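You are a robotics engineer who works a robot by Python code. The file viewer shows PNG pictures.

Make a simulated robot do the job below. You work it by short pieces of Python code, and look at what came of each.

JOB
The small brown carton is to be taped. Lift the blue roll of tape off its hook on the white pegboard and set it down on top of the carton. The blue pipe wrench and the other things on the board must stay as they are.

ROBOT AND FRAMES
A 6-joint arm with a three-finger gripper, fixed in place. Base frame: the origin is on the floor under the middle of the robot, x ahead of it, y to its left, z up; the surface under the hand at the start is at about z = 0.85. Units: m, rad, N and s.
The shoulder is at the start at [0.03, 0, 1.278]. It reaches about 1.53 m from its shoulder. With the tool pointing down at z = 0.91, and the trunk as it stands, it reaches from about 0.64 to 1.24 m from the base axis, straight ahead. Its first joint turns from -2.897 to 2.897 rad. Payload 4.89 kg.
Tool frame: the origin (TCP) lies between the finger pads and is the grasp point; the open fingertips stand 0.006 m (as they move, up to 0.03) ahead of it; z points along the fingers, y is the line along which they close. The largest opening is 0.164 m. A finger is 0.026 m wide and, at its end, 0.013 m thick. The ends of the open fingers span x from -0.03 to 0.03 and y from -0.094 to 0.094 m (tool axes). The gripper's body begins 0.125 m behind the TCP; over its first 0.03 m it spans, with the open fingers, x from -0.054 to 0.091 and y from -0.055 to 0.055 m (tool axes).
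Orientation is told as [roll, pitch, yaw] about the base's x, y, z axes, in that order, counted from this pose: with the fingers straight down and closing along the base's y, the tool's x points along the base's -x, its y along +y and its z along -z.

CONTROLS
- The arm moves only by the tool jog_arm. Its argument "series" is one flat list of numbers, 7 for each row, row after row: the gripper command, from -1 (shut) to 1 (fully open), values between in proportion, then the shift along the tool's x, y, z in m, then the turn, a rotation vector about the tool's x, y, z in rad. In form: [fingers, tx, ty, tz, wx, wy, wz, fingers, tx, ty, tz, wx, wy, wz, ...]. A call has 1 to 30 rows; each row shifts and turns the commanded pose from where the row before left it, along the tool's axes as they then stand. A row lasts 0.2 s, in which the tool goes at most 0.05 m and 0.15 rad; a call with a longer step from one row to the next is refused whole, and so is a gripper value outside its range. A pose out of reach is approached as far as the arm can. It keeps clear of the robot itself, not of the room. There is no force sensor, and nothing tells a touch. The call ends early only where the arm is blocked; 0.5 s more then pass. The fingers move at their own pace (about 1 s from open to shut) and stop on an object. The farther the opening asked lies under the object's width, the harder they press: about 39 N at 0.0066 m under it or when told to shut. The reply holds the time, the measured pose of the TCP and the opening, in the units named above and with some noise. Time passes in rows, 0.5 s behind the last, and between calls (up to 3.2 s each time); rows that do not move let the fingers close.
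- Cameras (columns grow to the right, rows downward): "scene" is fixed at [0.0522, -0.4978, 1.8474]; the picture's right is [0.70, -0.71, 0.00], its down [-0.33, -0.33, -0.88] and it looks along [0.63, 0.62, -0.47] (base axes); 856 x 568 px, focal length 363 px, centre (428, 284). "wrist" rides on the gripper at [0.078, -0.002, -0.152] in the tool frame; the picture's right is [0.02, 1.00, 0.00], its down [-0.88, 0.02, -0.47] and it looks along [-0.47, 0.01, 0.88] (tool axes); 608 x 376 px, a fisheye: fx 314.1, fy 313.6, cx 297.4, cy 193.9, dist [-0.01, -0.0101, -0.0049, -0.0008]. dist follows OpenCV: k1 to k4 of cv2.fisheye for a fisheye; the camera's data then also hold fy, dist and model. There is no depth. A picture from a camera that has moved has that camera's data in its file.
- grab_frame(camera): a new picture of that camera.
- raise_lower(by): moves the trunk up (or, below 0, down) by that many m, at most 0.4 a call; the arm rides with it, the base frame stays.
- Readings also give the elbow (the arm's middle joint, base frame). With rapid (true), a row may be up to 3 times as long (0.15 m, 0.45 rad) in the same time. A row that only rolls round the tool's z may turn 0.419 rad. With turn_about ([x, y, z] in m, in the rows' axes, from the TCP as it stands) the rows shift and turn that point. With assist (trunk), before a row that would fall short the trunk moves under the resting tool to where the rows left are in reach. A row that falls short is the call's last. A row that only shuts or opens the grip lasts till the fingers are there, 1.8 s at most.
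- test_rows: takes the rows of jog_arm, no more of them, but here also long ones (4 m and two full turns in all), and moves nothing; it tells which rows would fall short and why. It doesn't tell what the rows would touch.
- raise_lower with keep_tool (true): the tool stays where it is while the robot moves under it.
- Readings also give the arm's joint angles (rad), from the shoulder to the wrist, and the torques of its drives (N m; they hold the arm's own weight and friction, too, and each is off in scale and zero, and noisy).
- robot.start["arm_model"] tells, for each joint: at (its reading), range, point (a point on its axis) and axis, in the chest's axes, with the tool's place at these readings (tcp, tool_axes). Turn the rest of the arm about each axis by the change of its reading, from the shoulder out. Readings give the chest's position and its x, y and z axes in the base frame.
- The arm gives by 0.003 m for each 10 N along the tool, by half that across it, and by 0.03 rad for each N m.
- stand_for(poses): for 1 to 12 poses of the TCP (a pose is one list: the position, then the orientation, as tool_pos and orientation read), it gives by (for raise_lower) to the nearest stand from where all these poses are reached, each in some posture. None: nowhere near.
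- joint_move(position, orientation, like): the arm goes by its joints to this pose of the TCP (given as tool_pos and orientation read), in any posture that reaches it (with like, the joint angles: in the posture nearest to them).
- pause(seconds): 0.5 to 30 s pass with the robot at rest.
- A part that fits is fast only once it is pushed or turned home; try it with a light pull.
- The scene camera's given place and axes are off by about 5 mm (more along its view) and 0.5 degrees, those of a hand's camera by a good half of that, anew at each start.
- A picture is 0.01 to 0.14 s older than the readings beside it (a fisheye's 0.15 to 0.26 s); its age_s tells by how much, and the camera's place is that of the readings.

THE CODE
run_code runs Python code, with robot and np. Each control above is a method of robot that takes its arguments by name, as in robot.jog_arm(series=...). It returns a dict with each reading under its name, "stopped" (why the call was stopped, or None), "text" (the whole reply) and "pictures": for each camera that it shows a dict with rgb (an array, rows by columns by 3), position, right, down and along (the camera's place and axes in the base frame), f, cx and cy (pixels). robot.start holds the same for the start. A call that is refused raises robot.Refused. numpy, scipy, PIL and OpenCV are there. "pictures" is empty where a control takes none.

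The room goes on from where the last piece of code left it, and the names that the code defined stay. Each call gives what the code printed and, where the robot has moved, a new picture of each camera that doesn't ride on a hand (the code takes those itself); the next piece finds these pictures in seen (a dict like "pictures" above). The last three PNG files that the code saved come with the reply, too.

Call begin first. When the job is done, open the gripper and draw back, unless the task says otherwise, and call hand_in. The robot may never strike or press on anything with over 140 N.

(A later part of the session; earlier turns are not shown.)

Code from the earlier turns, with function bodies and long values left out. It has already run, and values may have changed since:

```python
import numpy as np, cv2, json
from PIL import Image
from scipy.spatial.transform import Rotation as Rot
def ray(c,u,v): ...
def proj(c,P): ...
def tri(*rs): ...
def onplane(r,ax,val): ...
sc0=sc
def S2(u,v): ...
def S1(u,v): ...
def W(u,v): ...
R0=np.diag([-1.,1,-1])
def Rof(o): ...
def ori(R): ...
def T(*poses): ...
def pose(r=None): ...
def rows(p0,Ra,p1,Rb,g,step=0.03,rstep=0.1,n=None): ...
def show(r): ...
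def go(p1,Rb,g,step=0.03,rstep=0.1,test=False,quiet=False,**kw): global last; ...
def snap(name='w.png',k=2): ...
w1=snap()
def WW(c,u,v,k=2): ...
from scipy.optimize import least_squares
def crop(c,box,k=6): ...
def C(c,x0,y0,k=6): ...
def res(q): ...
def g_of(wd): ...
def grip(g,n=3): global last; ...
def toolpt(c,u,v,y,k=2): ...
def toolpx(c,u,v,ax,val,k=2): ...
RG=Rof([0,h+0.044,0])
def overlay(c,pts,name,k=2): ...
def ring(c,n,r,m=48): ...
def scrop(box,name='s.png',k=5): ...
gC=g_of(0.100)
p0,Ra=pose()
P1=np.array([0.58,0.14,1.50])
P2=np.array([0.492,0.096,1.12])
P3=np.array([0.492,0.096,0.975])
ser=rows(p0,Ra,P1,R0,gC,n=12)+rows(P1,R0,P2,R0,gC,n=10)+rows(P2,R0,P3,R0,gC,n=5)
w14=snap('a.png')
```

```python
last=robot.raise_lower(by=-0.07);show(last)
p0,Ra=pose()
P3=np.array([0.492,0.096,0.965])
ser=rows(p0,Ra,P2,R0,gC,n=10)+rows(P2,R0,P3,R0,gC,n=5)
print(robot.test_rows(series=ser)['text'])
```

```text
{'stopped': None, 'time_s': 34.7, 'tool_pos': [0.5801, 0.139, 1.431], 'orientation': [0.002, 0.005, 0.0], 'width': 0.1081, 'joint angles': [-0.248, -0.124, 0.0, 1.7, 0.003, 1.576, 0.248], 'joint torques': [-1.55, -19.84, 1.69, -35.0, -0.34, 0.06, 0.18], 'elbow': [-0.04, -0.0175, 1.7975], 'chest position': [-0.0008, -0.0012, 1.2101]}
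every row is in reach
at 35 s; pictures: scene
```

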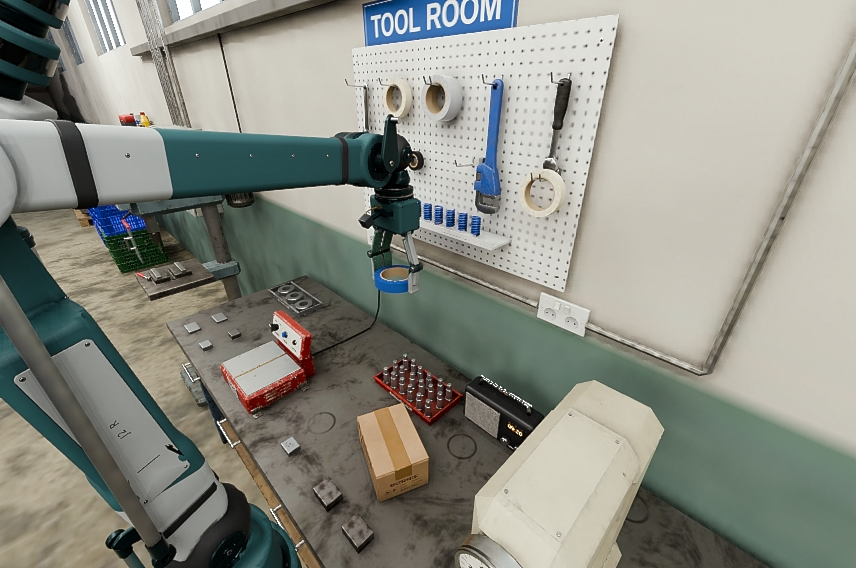

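```python
go([0.50,0.16,1.22],R0,gC,step=0.025);w15=snap('a.png')
go([0.50,0.03,1.20],R0,gC,step=0.025);w16=snap('b.png')
go([0.492,0.096,1.08],R0,gC,step=0.02);w17=snap('c.png')
```

```text
{'stopped': None, 'time_s': 37.1, 'tool_pos': [0.5013, 0.1614, 1.2201], 'orientation': [0.0, -0.003, -0.002], 'width': 0.1081, 'joint angles': [-0.332, -0.122, 0.0, 2.108, -0.002, 1.569, 0.332], 'joint torques': [-0.71, -16.04, 1.72, -30.85, -0.2, -0.03, 0.07], 'elbow': [-0.0383, -0.0221, 1.7985], 'chest position': [-0.0009, -0.0014, 1.21]}
{'stopped': None, 'time_s': 38.8, 'tool_pos': [0.499, 0.0311, 1.2023], 'orientation': [-0.001, -0.003, -0.002], 'width': 0.1081, 'joint angles': [-0.065, -0.15, 0.0, 2.147, -0.002, 1.569, 0.068], 'joint torques': [-0.04, -14.97, 1.79, -30.4, 0.22, -0.02, -0.14], 'elbow': [-0.0612, -0.0057, 1.7936], 'chest position': [-0.0009, -0.0012, 1.21]}
{'stopped': None, 'time_s': 40.7, 'tool_pos': [0.49, 0.0955, 1.0779], 'orientation': [-0.001, -0.001, -0.001], 'width': 0.1081, 'joint angles': [-0.206, 0.051, 0.0, 2.47, -0.002, 1.571, 0.206], 'joint torques': [-1.92, -17.97, 2.22, -24.22, -0.42, -0.14, 0.19], 'elbow': [0.0584, 0.0073, 1.7996], 'chest position': [-0.001, -0.0014, 1.21]}
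at 41 s; pictures: scene, a.png, b.png, c.png
```

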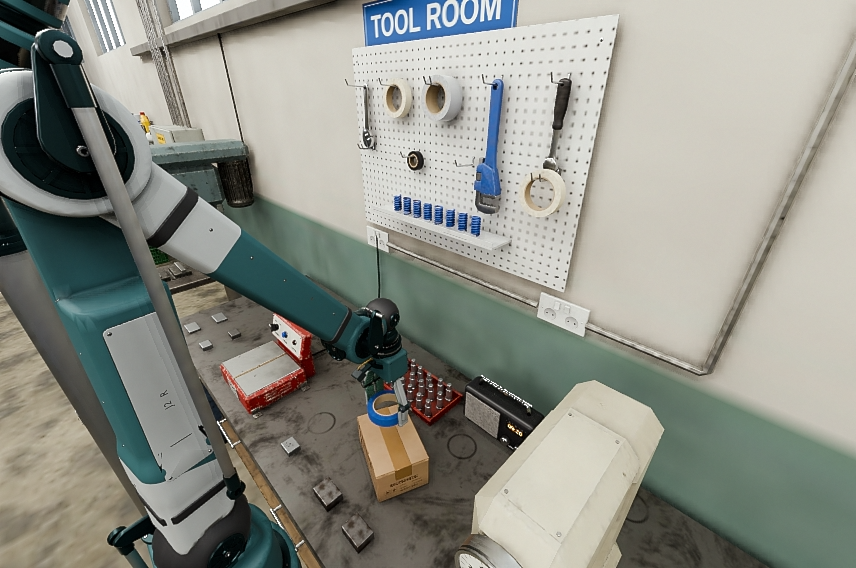

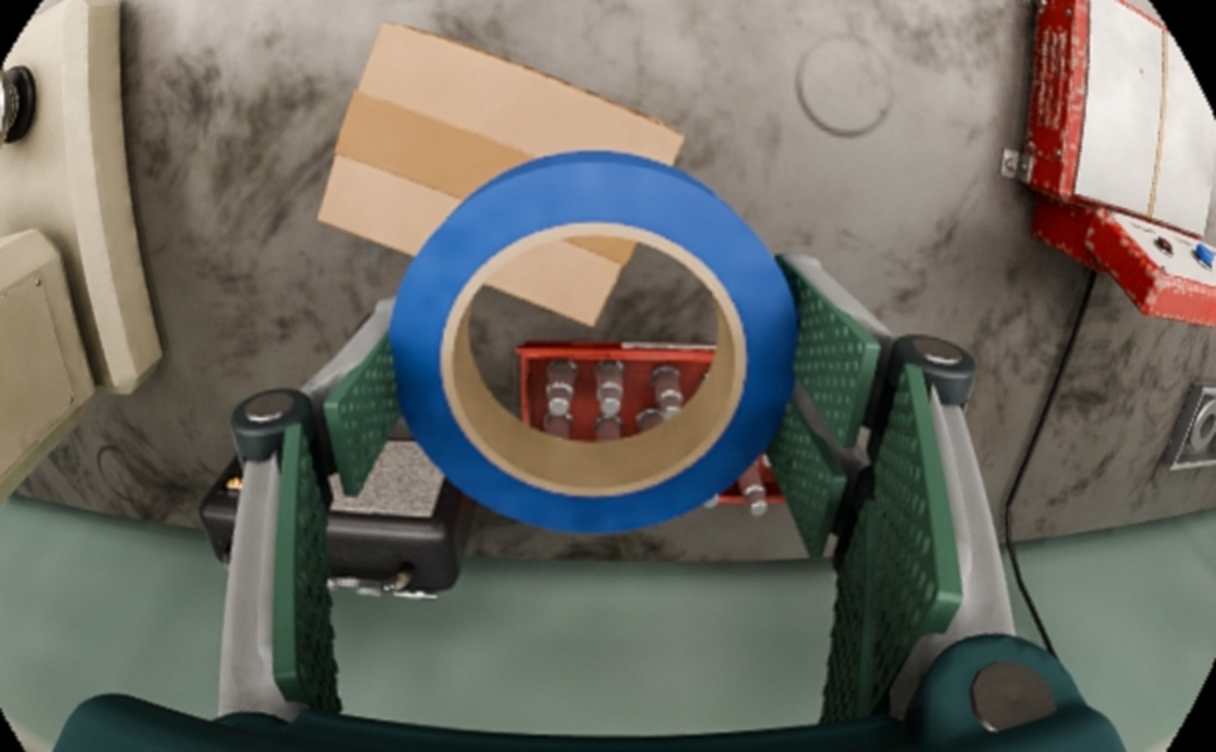

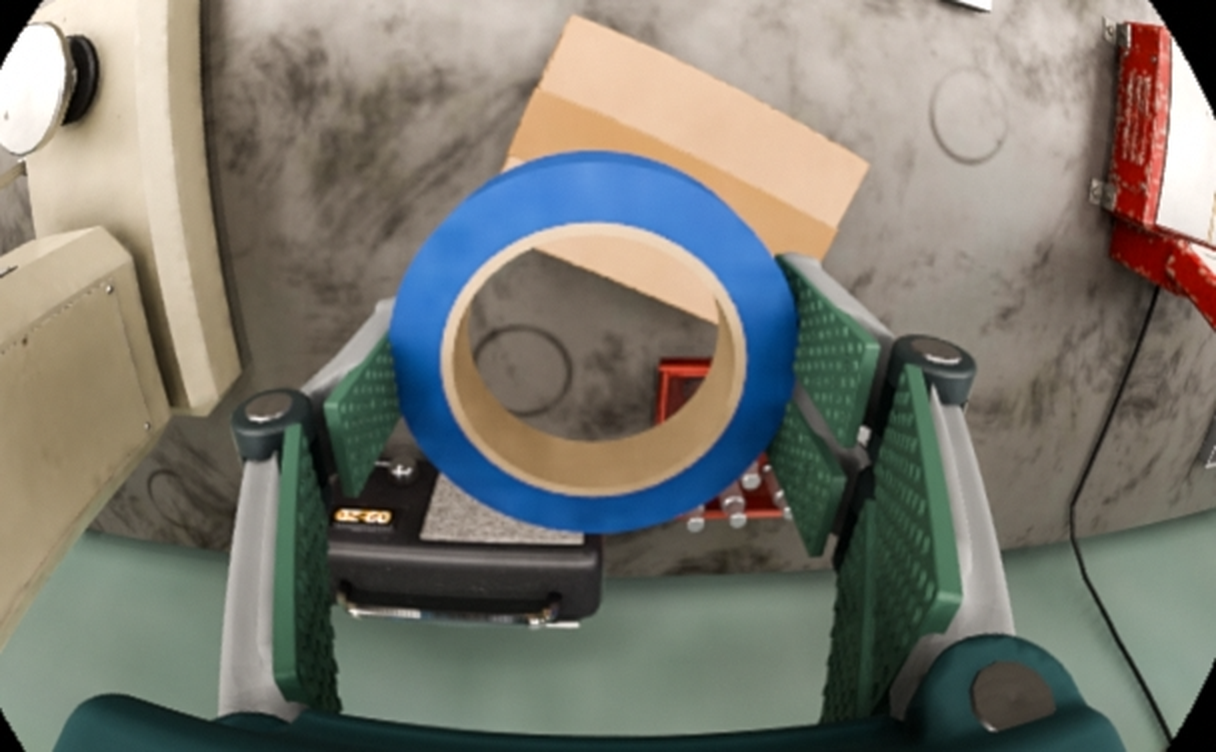

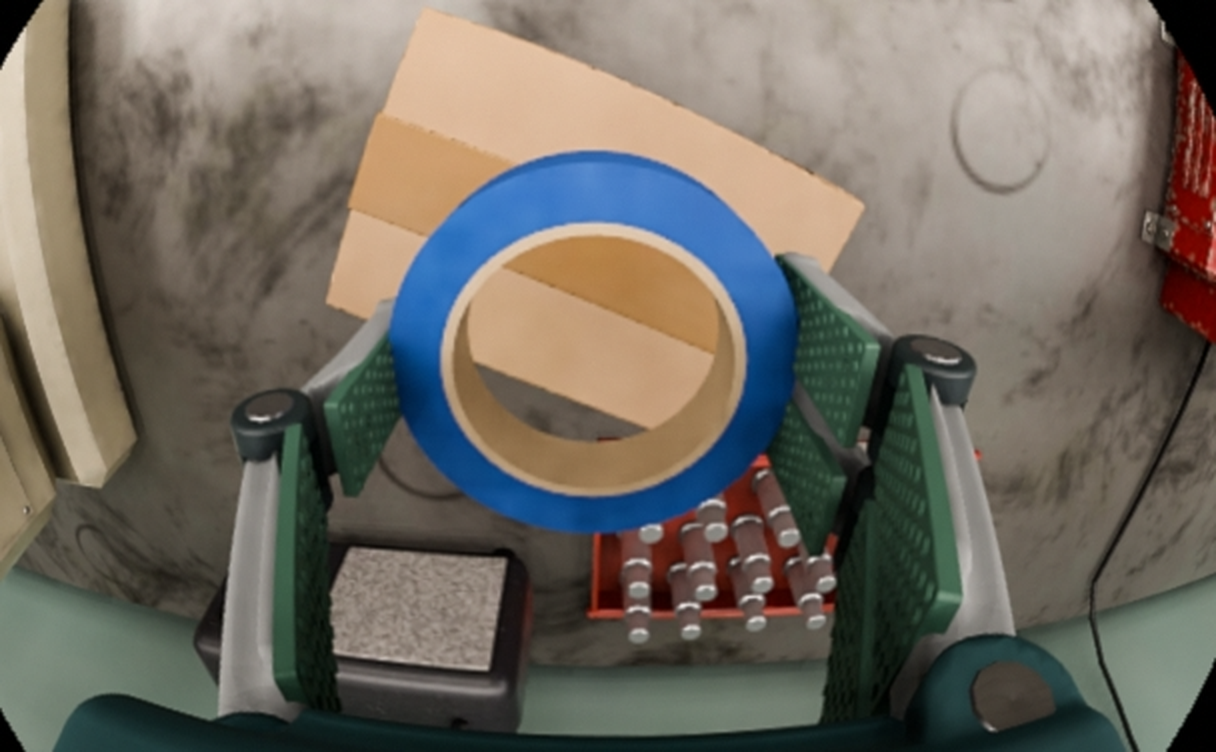

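```python
K=[tri(WW(w15,684,137),WW(w16,870,165),WW(w17,865,206),WW(w14,668,42),WW(w1,654,68),W(886,87)),
tri(WW(w15,593,326),WW(w1,611,158),W(848,161)),
tri(WW(w15,318,218),WW(w17,326,304),WW(w14,432,91),WW(w1,474,104)),
tri(WW(w15,384,22),WW(w16,573,14),WW(w17,425,8),WW(w1,514,13),W(771,19))]
for k in K: print(k[0],np.array(k[1]))
print(tri(WW(w15,684,137),WW(w16,870,165),WW(w17,865,206)),tri(WW(w15,384,22),WW(w16,573,14),WW(w17,425,8)))
print(tri(WW(w15,356,90),WW(w16,539,87),WW(w17,380,113)))
cc=np.mean([k[0] for k in K],0);print(cc)
# roll pose in tool frame
p,R=pose()
def Tt(u,v):
    o,d=WW(w17,u,v);return R.T@(o-p),R.T@d
core=[Tt(442,355),Tt(594,223),Tt(746,355),Tt(594,496)]
outer=[Tt(391,340),Tt(594,532),Tt(594,165)]
backin=[Tt(594,441),Tt(469,330),Tt(719,330)]
backout=[Tt(594,150)]
def res2(q):
    c=q[:3];n=np.array([q[3],q[4],1]);n=n/np.linalg.norm(n);out=[]
    for L,r,off in((core,0.0418,0),(outer,0.0565,0),(backin,0.0387,0.0244),(backout,0.0565,0.0244)):
        c2=c+n*off
        for o,d in L:
            pp=o+d*((c2-o)@n)/(d@n);out.append(np.linalg.norm(pp-c2)-r)
    return out+[q[4]*0.1]
f2=least_squares(res2,[0,0,0,0,0]);print(f2.x,f2.fun)
c=scrop((340,360,450,510),k=7)
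```

```text
[0.4617 0.2221 0.9476] [0.0005 0.0054 0.0035 0.0077 0.0039 0.0038]
[0.6008 0.1659 0.9445] [0.0025 0.0034 0.0011]
[ 0.5125 -0.0299  0.9657] [0.0008 0.0002 0.004  0.0048]
[0.3788 0.0188 0.9365] [0.003  0.0028 0.0023 0.0063 0.0022]
(array([0.4632, 0.2218, 0.9477]), [0.0017123335944670072, 0.004306373894801125, 0.003752177562140564]) (array([0.3772, 0.0162, 0.9334]), [0.0011427402504493893, 0.0019263104761064725, 0.0013295773520042397])
(array([ 0.4264, -0.0048,  0.9379]), [0.0019559052336143123, 0.0023073784502676137, 0.0005033697039988257])
[0.4885 0.0942 0.9486]
[-0.0006  0.0017  0.0006  0.0164 -0.0002] [-0.0001  0.0001 -0.0002  0.0002 -0.0002  0.0005 -0.0002 -0.0006 -0.0002
 -0.0003  0.0004 -0.    ]
at 41 s; pictures: s.png
```

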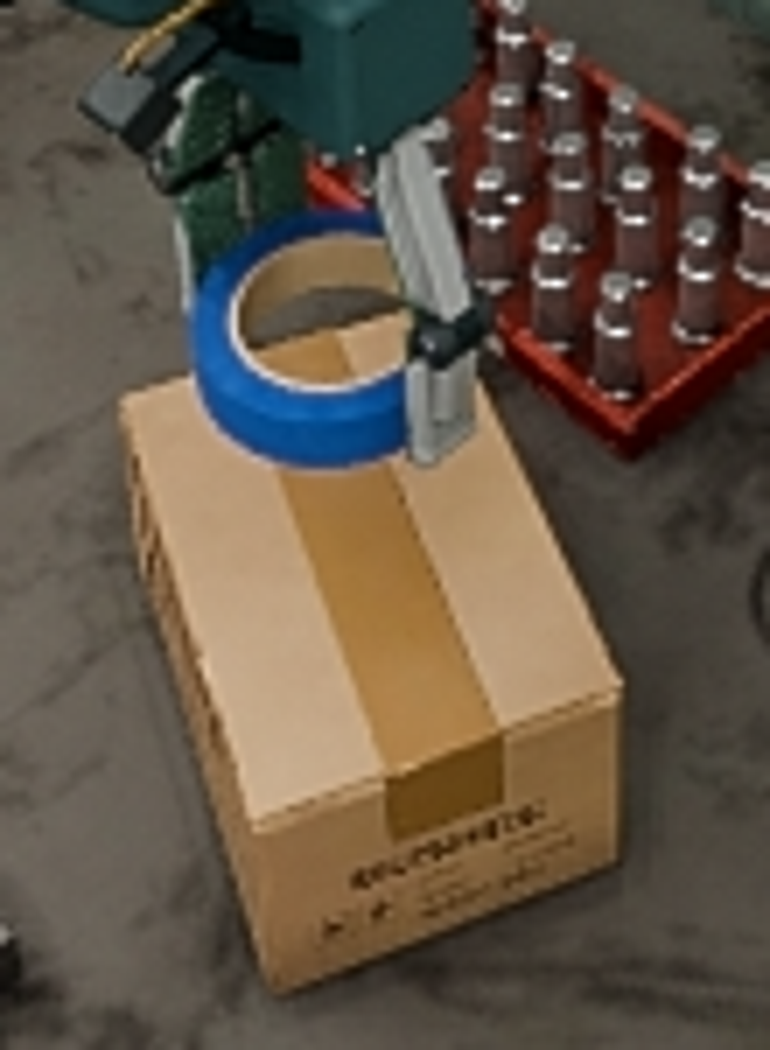

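```python
def rest():
    global last
    last=robot.pause(seconds=1.0)
go([0.49,0.17,1.06],R0,gC,step=0.02);rest();w18=snap('a.png');show(last)
go([0.49,0.02,1.06],R0,gC,step=0.02);rest();w19=snap('b.png');show(last)
go([0.49,0.095,1.02],R0,gC,step=0.015);rest();w20=snap('c.png');show(last)
```

```text
{'stopped': None, 'time_s': 42.0, 'tool_pos': [0.4904, 0.1706, 1.0602], 'orientation': [0.001, 0.006, 0.007], 'width': 0.1081, 'joint angles': [-0.353, 0.117, 0.0, 2.508, 0.003, 1.576, 0.344], 'joint torques': [-2.5, -21.51, 1.61, -22.36, -0.67, 0.06, 0.3], 'elbow': [0.0945, 0.0239, 1.7968], 'chest position': [-0.0009, -0.0014, 1.21]}
{'stopped': None, 'time_s': 43.0, 'tool_pos': [0.4905, 0.1704, 1.0599], 'orientation': [0.002, 0.006, 0.007], 'width': 0.1081, 'joint angles': [-0.351, 0.117, 0.0, 2.51, 0.003, 1.574, 0.344], 'joint torques': [-1.03, -21.9, 2.29, -21.97, -0.2, -0.18, 0.07], 'elbow': [0.0945, 0.0239, 1.7968], 'chest position': [-0.0009, -0.0013, 1.21]}
{'stopped': None, 'time_s': 45.0, 'tool_pos': [0.4919, 0.0186, 1.0618], 'orientation': [0.002, 0.001, -0.002], 'width': 0.1081, 'joint angles': [-0.04, 0.07, 0.0, 2.515, 0.0, 1.571, 0.042], 'joint torques': [-0.06, -18.89, 1.86, -22.3, 0.26, -0.08, -0.15], 'elbow': [0.0692, 0.0, 1.8011], 'chest position': [-0.0009, -0.0012, 1.21]}
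{'stopped': None, 'time_s': 46.0, 'tool_pos': [0.492, 0.0191, 1.0614], 'orientation': [0.0, 0.003, -0.002], 'width': 0.1081, 'joint angles': [-0.042, 0.07, 0.0, 2.515, -0.002, 1.573, 0.044], 'joint torques': [-1.07, -19.69, 2.07, -21.85, -0.27, -0.13, 0.04], 'elbow': [0.0692, 0.0, 1.8011], 'chest position': [-0.0009, -0.0013, 1.21]}
{'stopped': None, 'time_s': 47.5, 'tool_pos': [0.4888, 0.0955, 1.0193], 'orientation': [-0.002, -0.005, 0.001], 'width': 0.1081, 'joint angles': [-0.206, 0.173, 0.0, 2.635, -0.002, 1.569, 0.206], 'joint torques': [-2.1, -22.96, 1.59, -18.06, -0.42, -0.06, 0.16], 'elbow': [0.1307, 0.0224, 1.7957], 'chest position': [-0.0008, -0.0013, 1.21]}
{'stopped': None, 'time_s': 48.5, 'tool_pos': [0.4888, 0.0952, 1.0196], 'orientation': [0.001, -0.001, -0.002], 'width': 0.1081, 'joint angles': [-0.202, 0.173, 0.0, 2.635, 0.0, 1.569, 0.204], 'joint torques': [-1.62, -21.91, 1.72, -18.63, -0.12, -0.08, 0.11], 'elbow': [0.1307, 0.0224, 1.7957], 'chest position': [-0.0009, -0.0013, 1.21]}
at 49 s; pictures: scene, a.png, b.png, c.png
```

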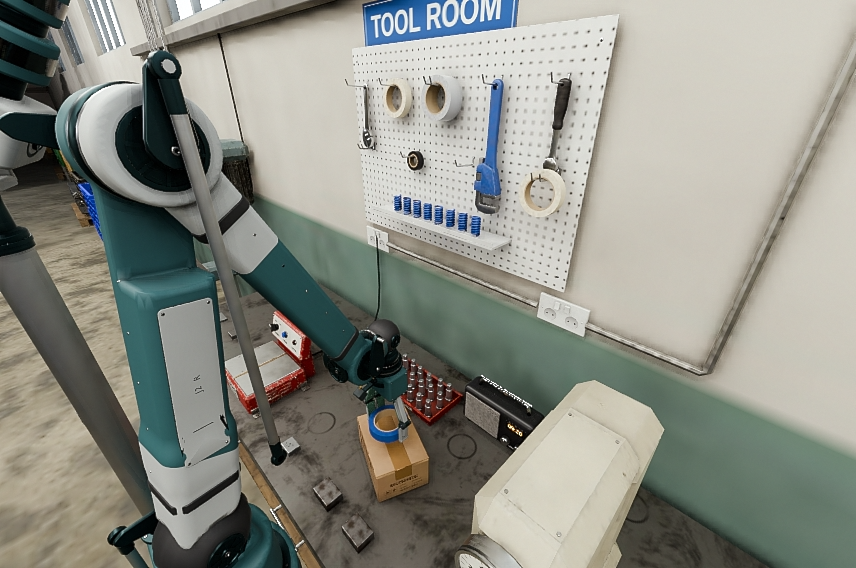

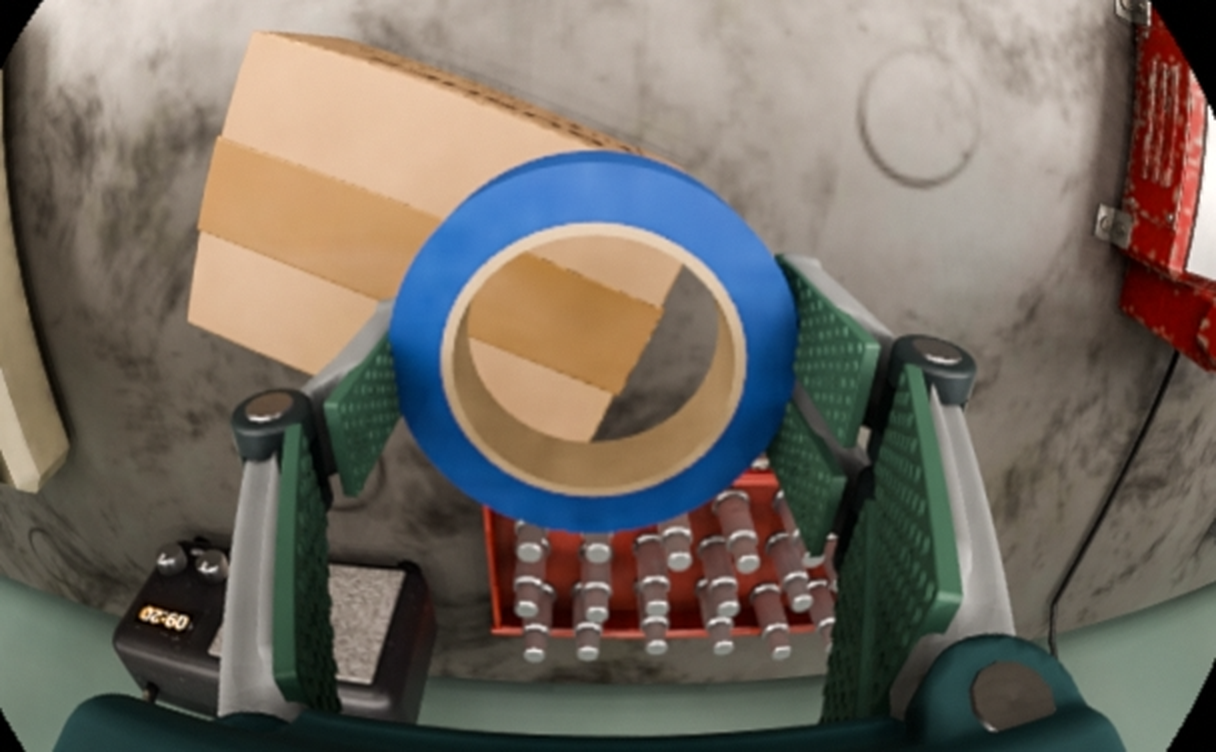

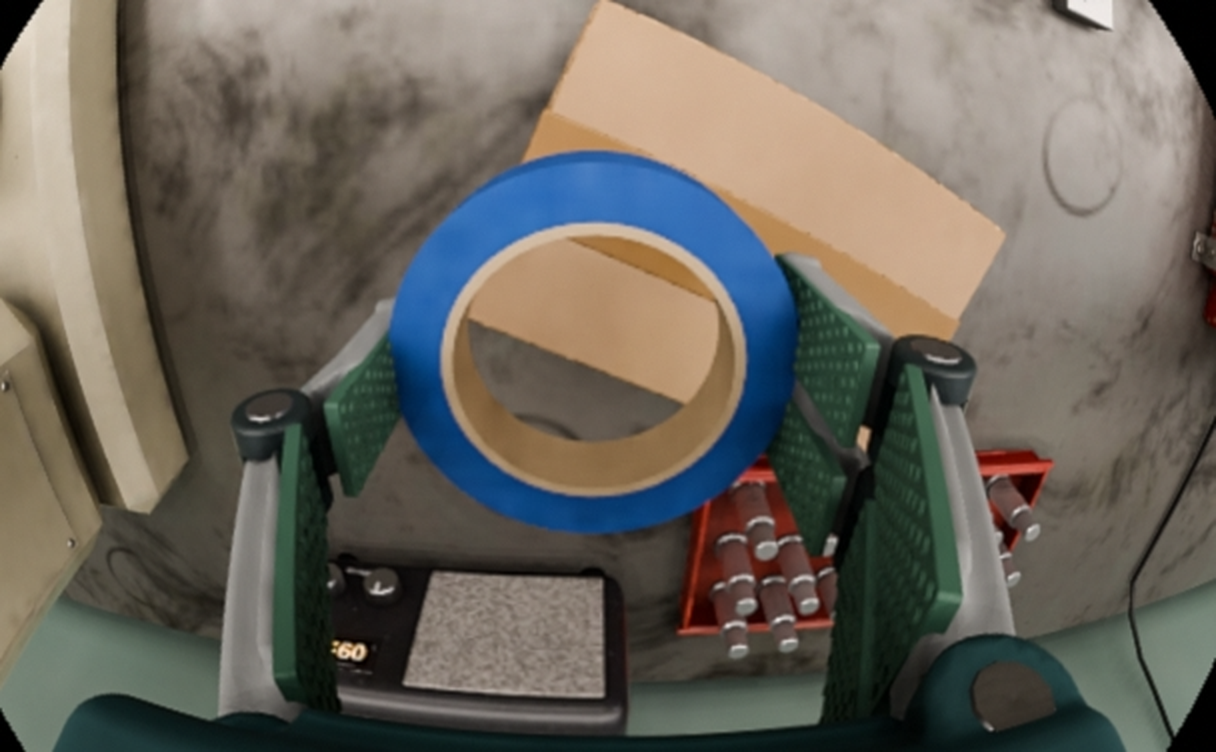

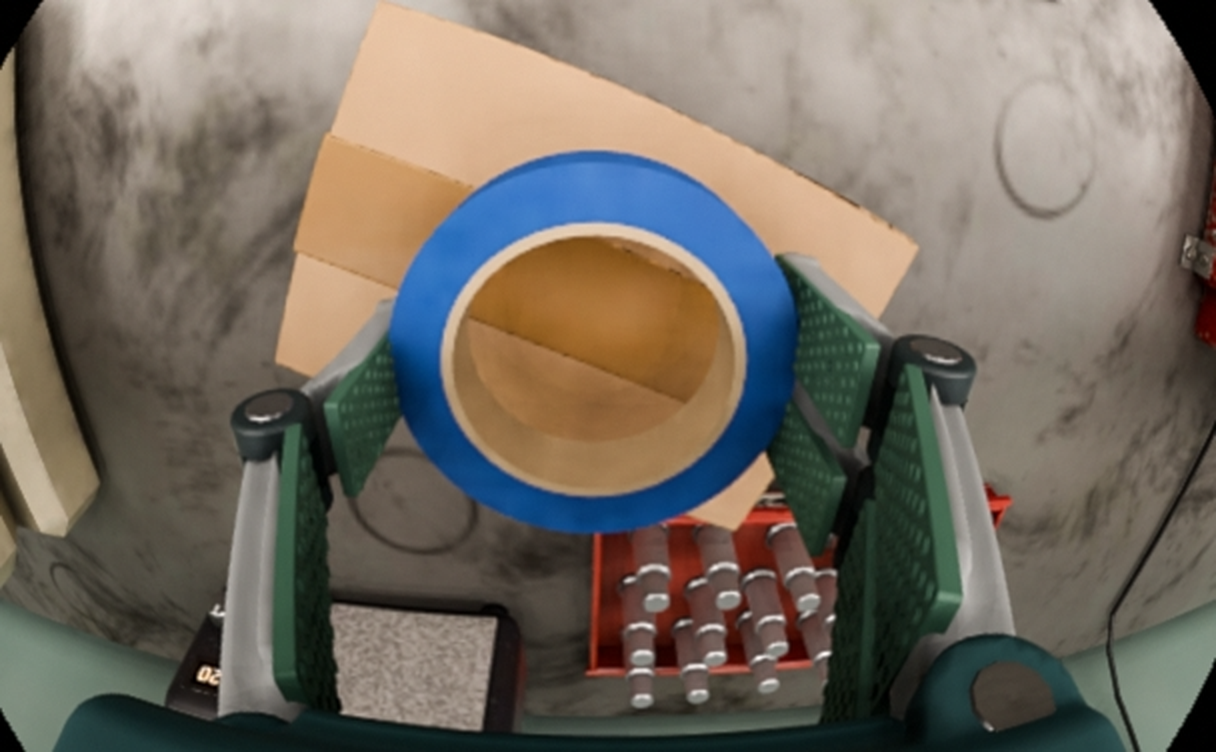

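```python
for n,L in [('c4',[WW(w18,253,32),WW(w19,601,-2),WW(w20,381,0)]),('s1',[WW(w18,219,137),WW(w19,547,108),WW(w20,327,133)]),('s2',[WW(w18,198,229),WW(w20,294,250)]),
 ('c3',[WW(w18,188,320),WW(w20,275,361)]),('c1',[WW(w19,1005,234),WW(w20,919,246)]),('s3',[WW(w18,662,311),WW(w19,959,321)]),('c2',[WW(w20,736,530),WW(w15,593,326),S2(452,293)])]:
    p_,e=tri(*L);print(n,p_,np.array(e))
for z in(0.945,0.95,0.955):
    Q=np.array([onplane(WW(w20,*uv),2,z) for uv in[(919,246),(736,530),(275,361),(381,0)]]);print(z,Q.mean(0),[round(np.linalg.norm(Q[i]-Q[i-1]),4) for i in range(4)])
```

```text
c4 [0.3807 0.0212 0.9553] [0.0007 0.0006 0.0013]
s1 [0.427  0.0005 0.9566] [0.0004 0.0004 0.0008]
s2 [ 0.4701 -0.0187  0.9558] [0.0003 0.0003]
c3 [ 0.5184 -0.038   0.9536] [0.0001 0.0001]
c1 [0.4661 0.2289 0.9427] [0.0004 0.0004]
s3 [0.5118 0.2016 0.956 ] [0.0004 0.0004]
c2 [0.6    0.1634 0.9563] [0.0004 0.0025 0.0025]
0.945 [0.4939 0.0925 0.945 ] [np.float64(0.2263), np.float64(0.1568), np.float64(0.2281), np.float64(0.157)]
0.95 [0.4921 0.0926 0.95  ] [np.float64(0.2213), np.float64(0.1533), np.float64(0.223), np.float64(0.1535)]
0.955 [0.4903 0.0926 0.955 ] [np.float64(0.2163), np.float64(0.1499), np.float64(0.218), np.float64(0.1501)]
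at 49 s; pictures: none, as the robot has not moved
```

```python
RP=R0@Rot.from_rotvec([0,-0.01,0]).as_matrix()
go([0.490,0.092,0.992],RP,gC,step=0.007);rest();show(last)
def dz(d):
    global last
    p,R=pose();v=R.T@np.array([0,0,d])
    last=robot.jog_arm(series=[gC,*map(float,v),0,0,0]+[gC,0,0,0,0,0,0]*2)
    print(last['stopped'],last['tool_pos'],last['orientation'],last['joint torques'],last['width'])
for i in range(4): dz(-0.002)
w21=snap('a.png');c=scrop((340,380,450,510),k=8)
```

```text
{'stopped': None, 'time_s': 49.7, 'tool_pos': [0.4907, 0.092, 0.9913], 'orientation': [-0.003, -0.011, -0.001], 'width': 0.1081, 'joint angles': [-0.201, 0.239, 0.0, 2.716, -0.005, 1.562, 0.202], 'joint torques': [-1.02, -23.89, 2.33, -16.57, -0.14, 0.05, 0.06], 'elbow': [0.1666, 0.0274, 1.7849], 'chest position': [-0.0009, -0.0012, 1.21]}
{'stopped': None, 'time_s': 50.7, 'tool_pos': [0.4907, 0.092, 0.9916], 'orientation': [-0.003, -0.011, -0.001], 'width': 0.1081, 'joint angles': [-0.201, 0.239, 0.0, 2.716, -0.005, 1.562, 0.202], 'joint torques': [-1.36, -23.22, 1.94, -16.0, -0.26, -0.05, 0.17], 'elbow': [0.167, 0.0267, 1.7866], 'chest position': [-0.0009, -0.0013, 1.21]}
None [0.4898, 0.0914, 0.9892] [-0.003, -0.011, -0.001] [-1.52, -23.68, 1.91, -16.11, -0.17, -0.01, -0.04] 0.1081
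None [0.4893, 0.0913, 0.9887] [-0.003, -0.011, -0.001] [-1.55, -23.0, 2.58, -16.45, -0.2, -0.04, 0.14] 0.1081
None [0.4894, 0.0924, 0.9848] [-0.003, -0.011, -0.001] [-1.58, -23.52, 1.89, -15.55, -0.23, -0.08, 0.07] 0.1081
None [0.4903, 0.092, 0.9836] [-0.001, -0.008, -0.003] [-1.14, -23.16, 2.16, -14.51, -0.17, -0.18, -0.04] 0.1081
at 54 s; pictures: scene, a.png, s.png
```

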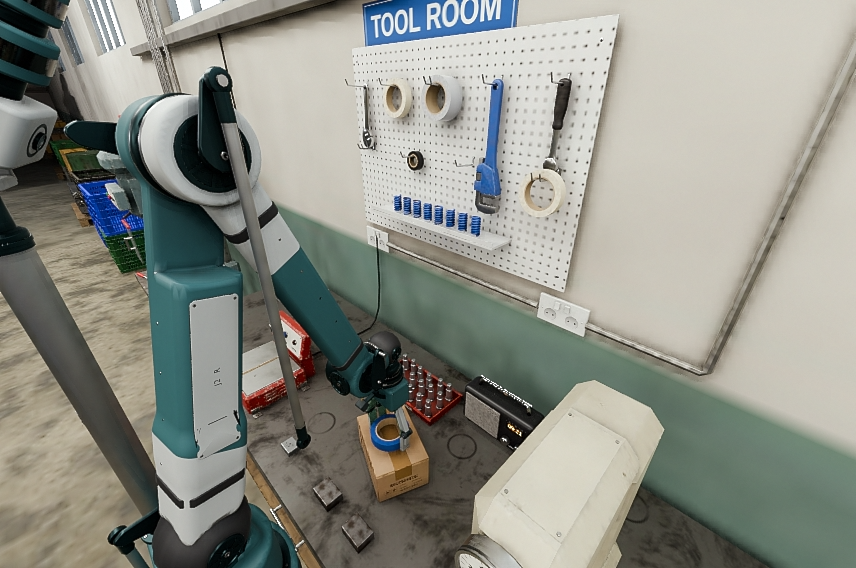

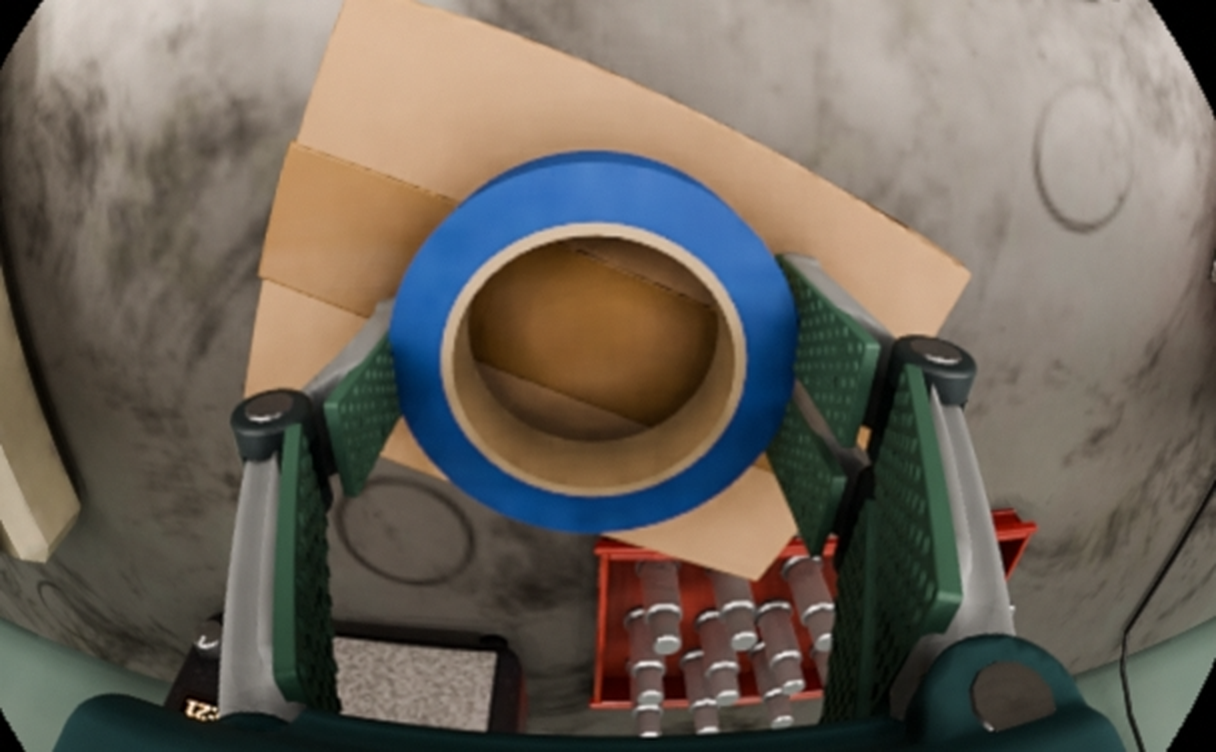

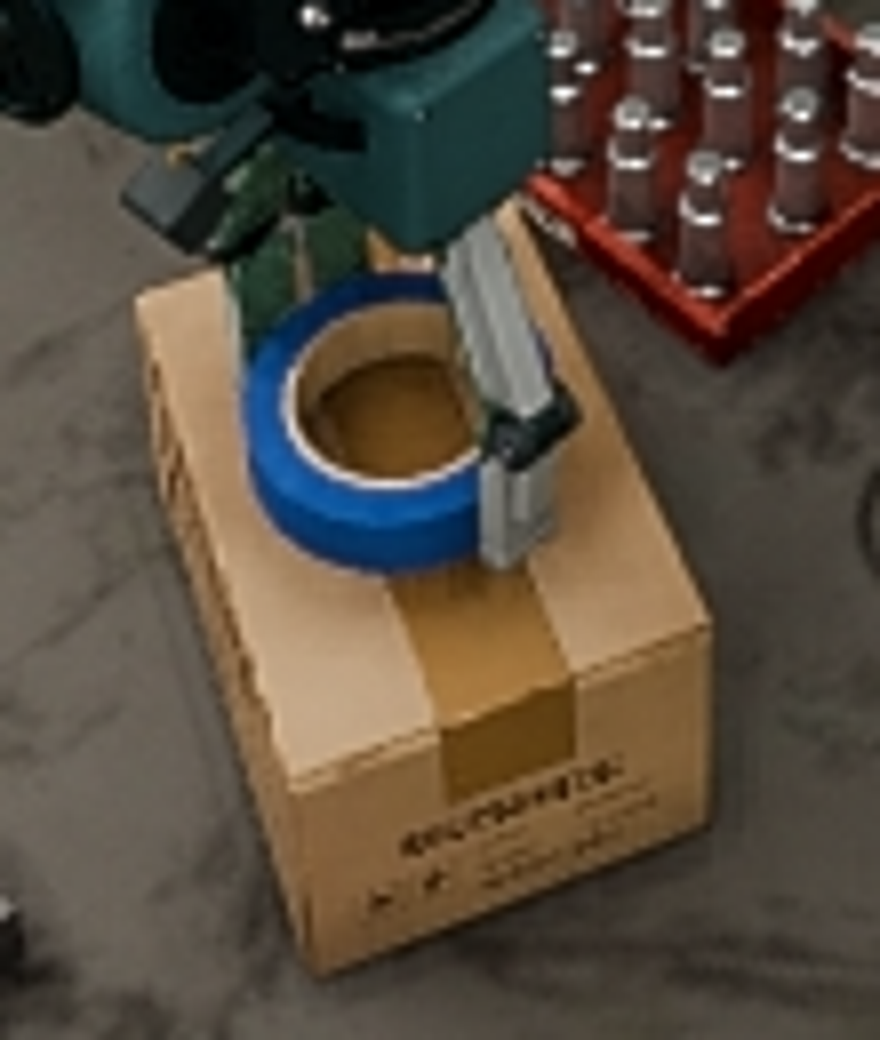

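```python
for i in range(4):
    dz(-0.0015)
    if last['joint torques'][3]>-13.3: break
w22=snap('a.png')
```

```text
None [0.4906, 0.0924, 0.9833] [0.001, -0.005, 0.002] [-2.14, -22.5, 1.6, -14.3, -0.15, -0.36, 0.28] 0.1081
None [0.4894, 0.0919, 0.983] [0.001, -0.005, 0.0] [-1.02, -22.36, 1.53, -12.04, -0.32, -0.06, 0.13] 0.1081
at 55 s; pictures: scene, a.png
```

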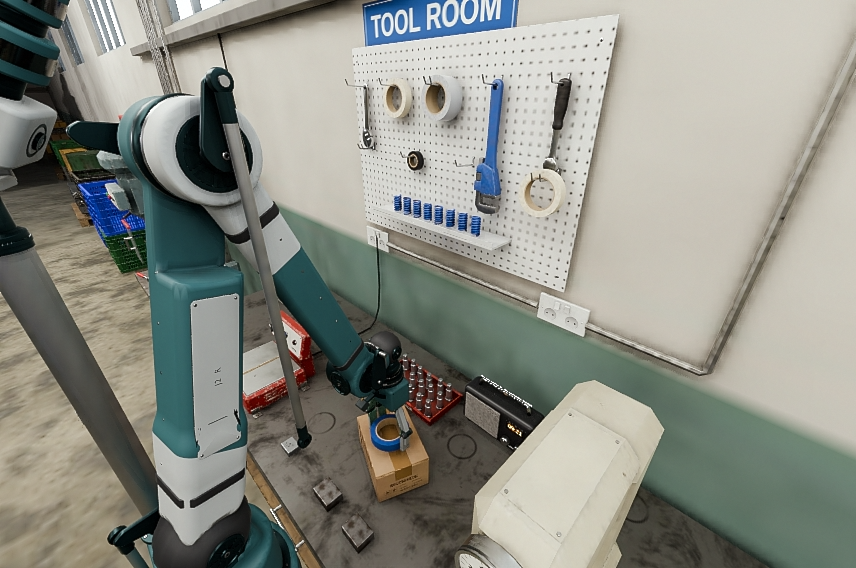

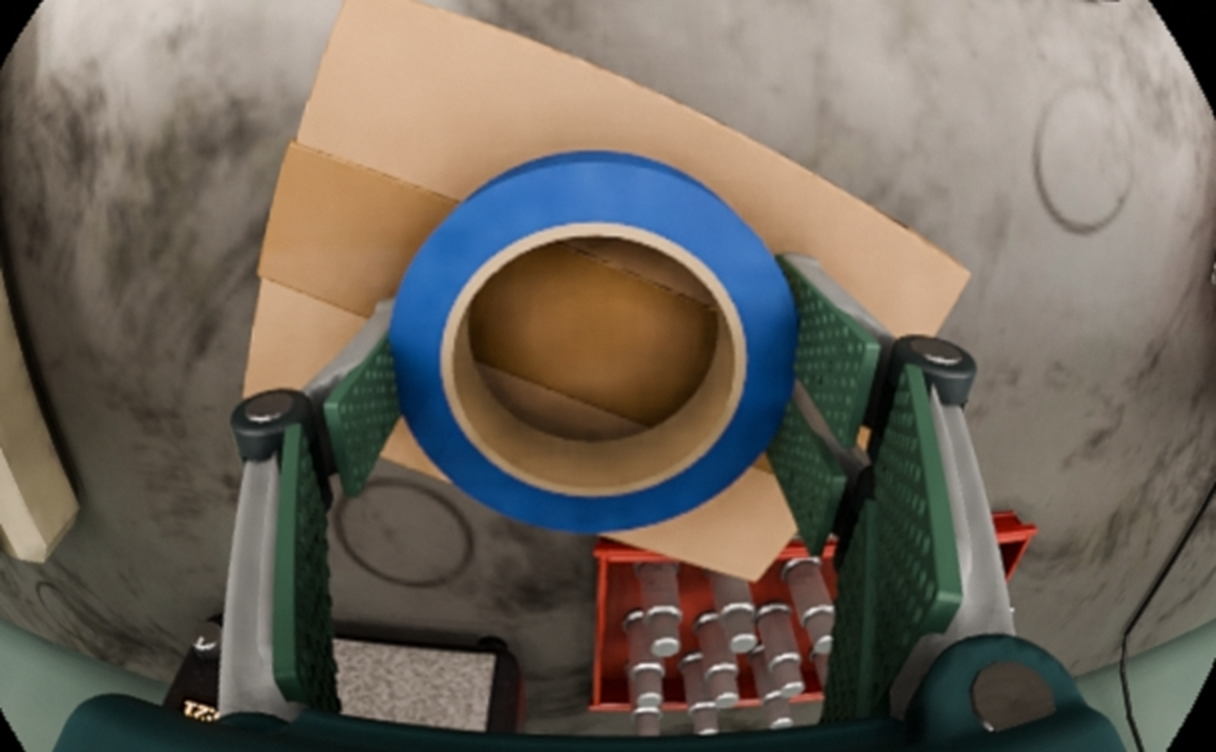

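```python
dz(0.002)
ser=[]
for wd in (0.105,0.110,0.115,0.121,0.128,0.136,0.145,0.150): ser+=[g_of(wd),0,0,0,0,0,0]
last=robot.jog_arm(series=ser);show(last)
w23=snap('a.png')
p,R=pose()
go(p+[0,0,0.06],RP,g_of(0.150),step=0.012)
w24=snap('b.png');c=scrop((340,380,450,510),k=8)
```

```text
None [0.4894, 0.0919, 0.9832] [0.001, -0.005, 0.0] [-0.86, -22.26, 2.25, -13.33, -0.28, -0.06, 0.08] 0.1081
{'stopped': None, 'time_s': 58.8, 'tool_pos': [0.4896, 0.0919, 0.9813], 'orientation': [0.001, -0.011, -0.001], 'width': 0.1497, 'joint angles': [-0.199, 0.262, 0.0, 2.744, -0.002, 1.56, 0.199], 'joint torques': [-1.46, -23.78, 2.22, -15.31, -0.25, -0.2, 0.14], 'elbow': [0.1815, 0.0314, 1.7821], 'chest position': [-0.0009, -0.0013, 1.21]}
{'stopped': None, 'time_s': 60.3, 'tool_pos': [0.4904, 0.0938, 1.0422], 'orientation': [0.001, -0.011, -0.001], 'width': 0.1497, 'joint angles': [-0.202, 0.117, 0.0, 2.571, -0.002, 1.56, 0.201], 'joint torques': [-0.5, -21.0, 2.04, -19.77, -0.15, -0.11, 0.1], 'elbow': [0.0985, 0.0135, 1.7996], 'chest position': [-0.0008, -0.0013, 1.21]}
at 60 s; pictures: scene, a.png, b.png, s.png
```

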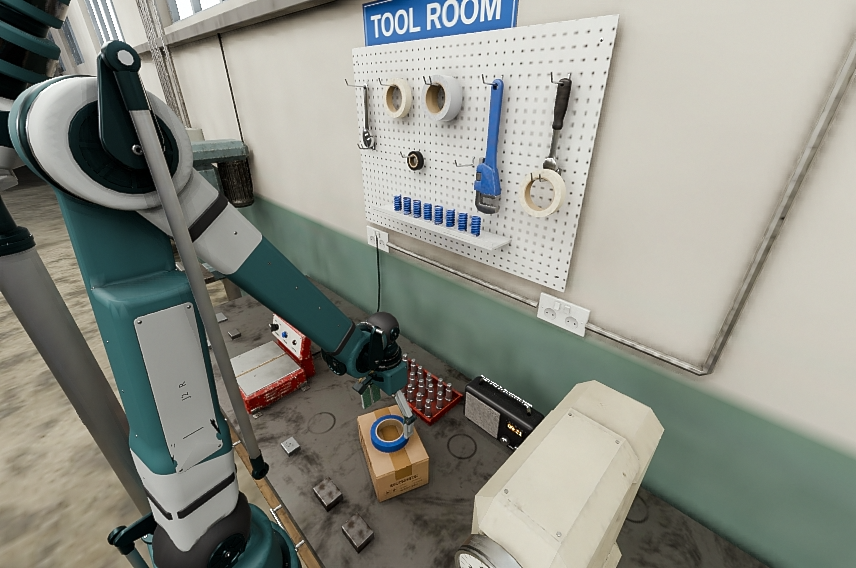

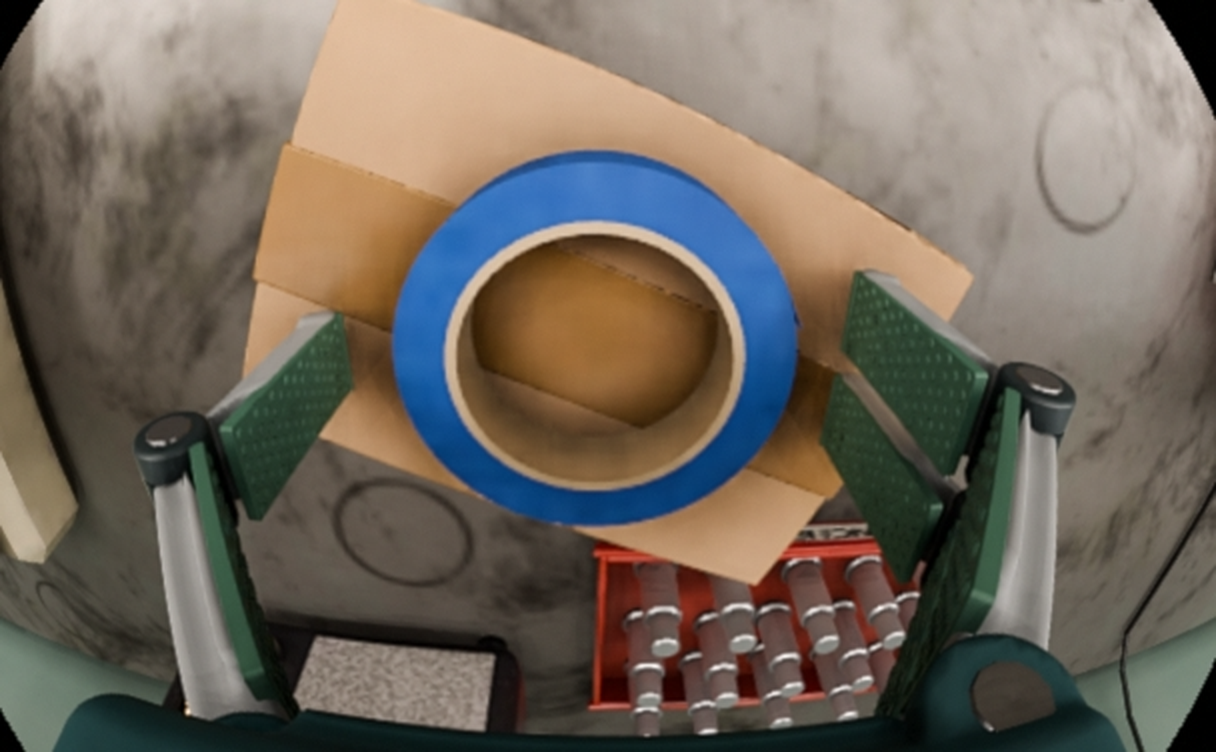

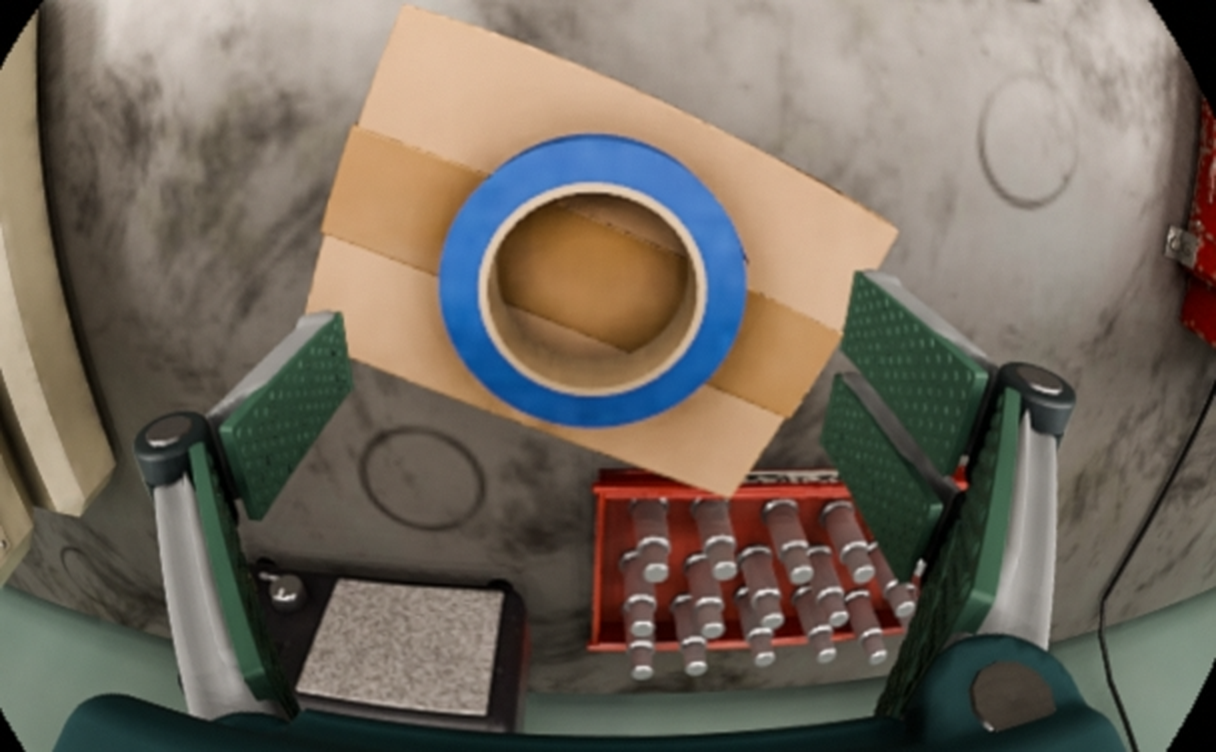

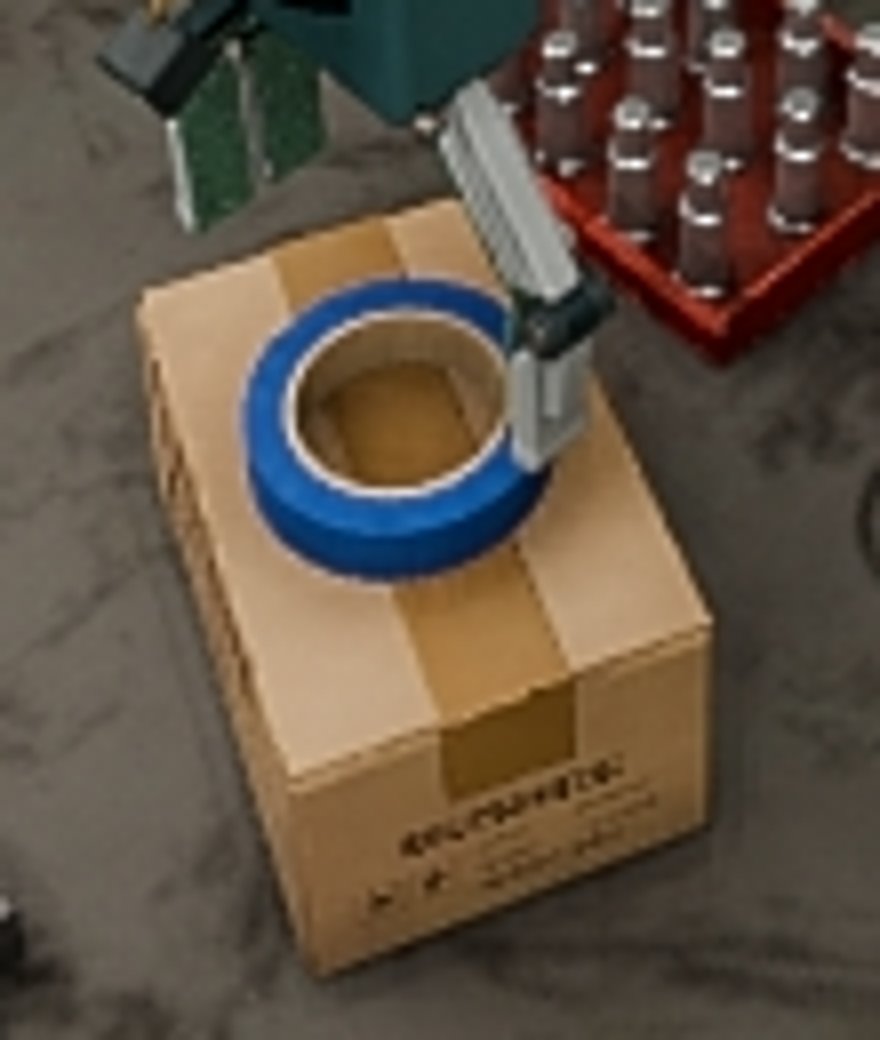

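```python
go([0.49,0.094,1.32],R0,1,step=0.03);rest()
w25=snap('a.png')
c=robot.grab_frame(camera='scene')['pictures']['scene']
box=(440,60,600,260)
im=Image.new('RGB',(1280,800));im.paste(crop(sc0,box,4),(0,0));im.paste(crop(c,box,4),(640,0));im.save('b.png')
box=(290,370,470,560)
im=Image.new('RGB',(1440,760));im.paste(crop(sc0,box,4),(0,0));im.paste(crop(c,box,4),(720,0));im.save('c.png')
```

```text
{'stopped': None, 'time_s': 62.7, 'tool_pos': [0.4876, 0.0937, 1.3193], 'orientation': [-0.002, -0.006, 0.0], 'width': 0.1639, 'joint angles': [-0.204, -0.267, 0.0, 1.876, -0.003, 1.564, 0.204], 'joint torques': [-0.83, -13.75, 1.67, -33.78, -0.28, -0.05, 0.06], 'elbow': [-0.121, -0.0319, 1.7818], 'chest position': [-0.0008, -0.0013, 1.21]}
at 64 s; pictures: scene, a.png, b.png, c.png
```

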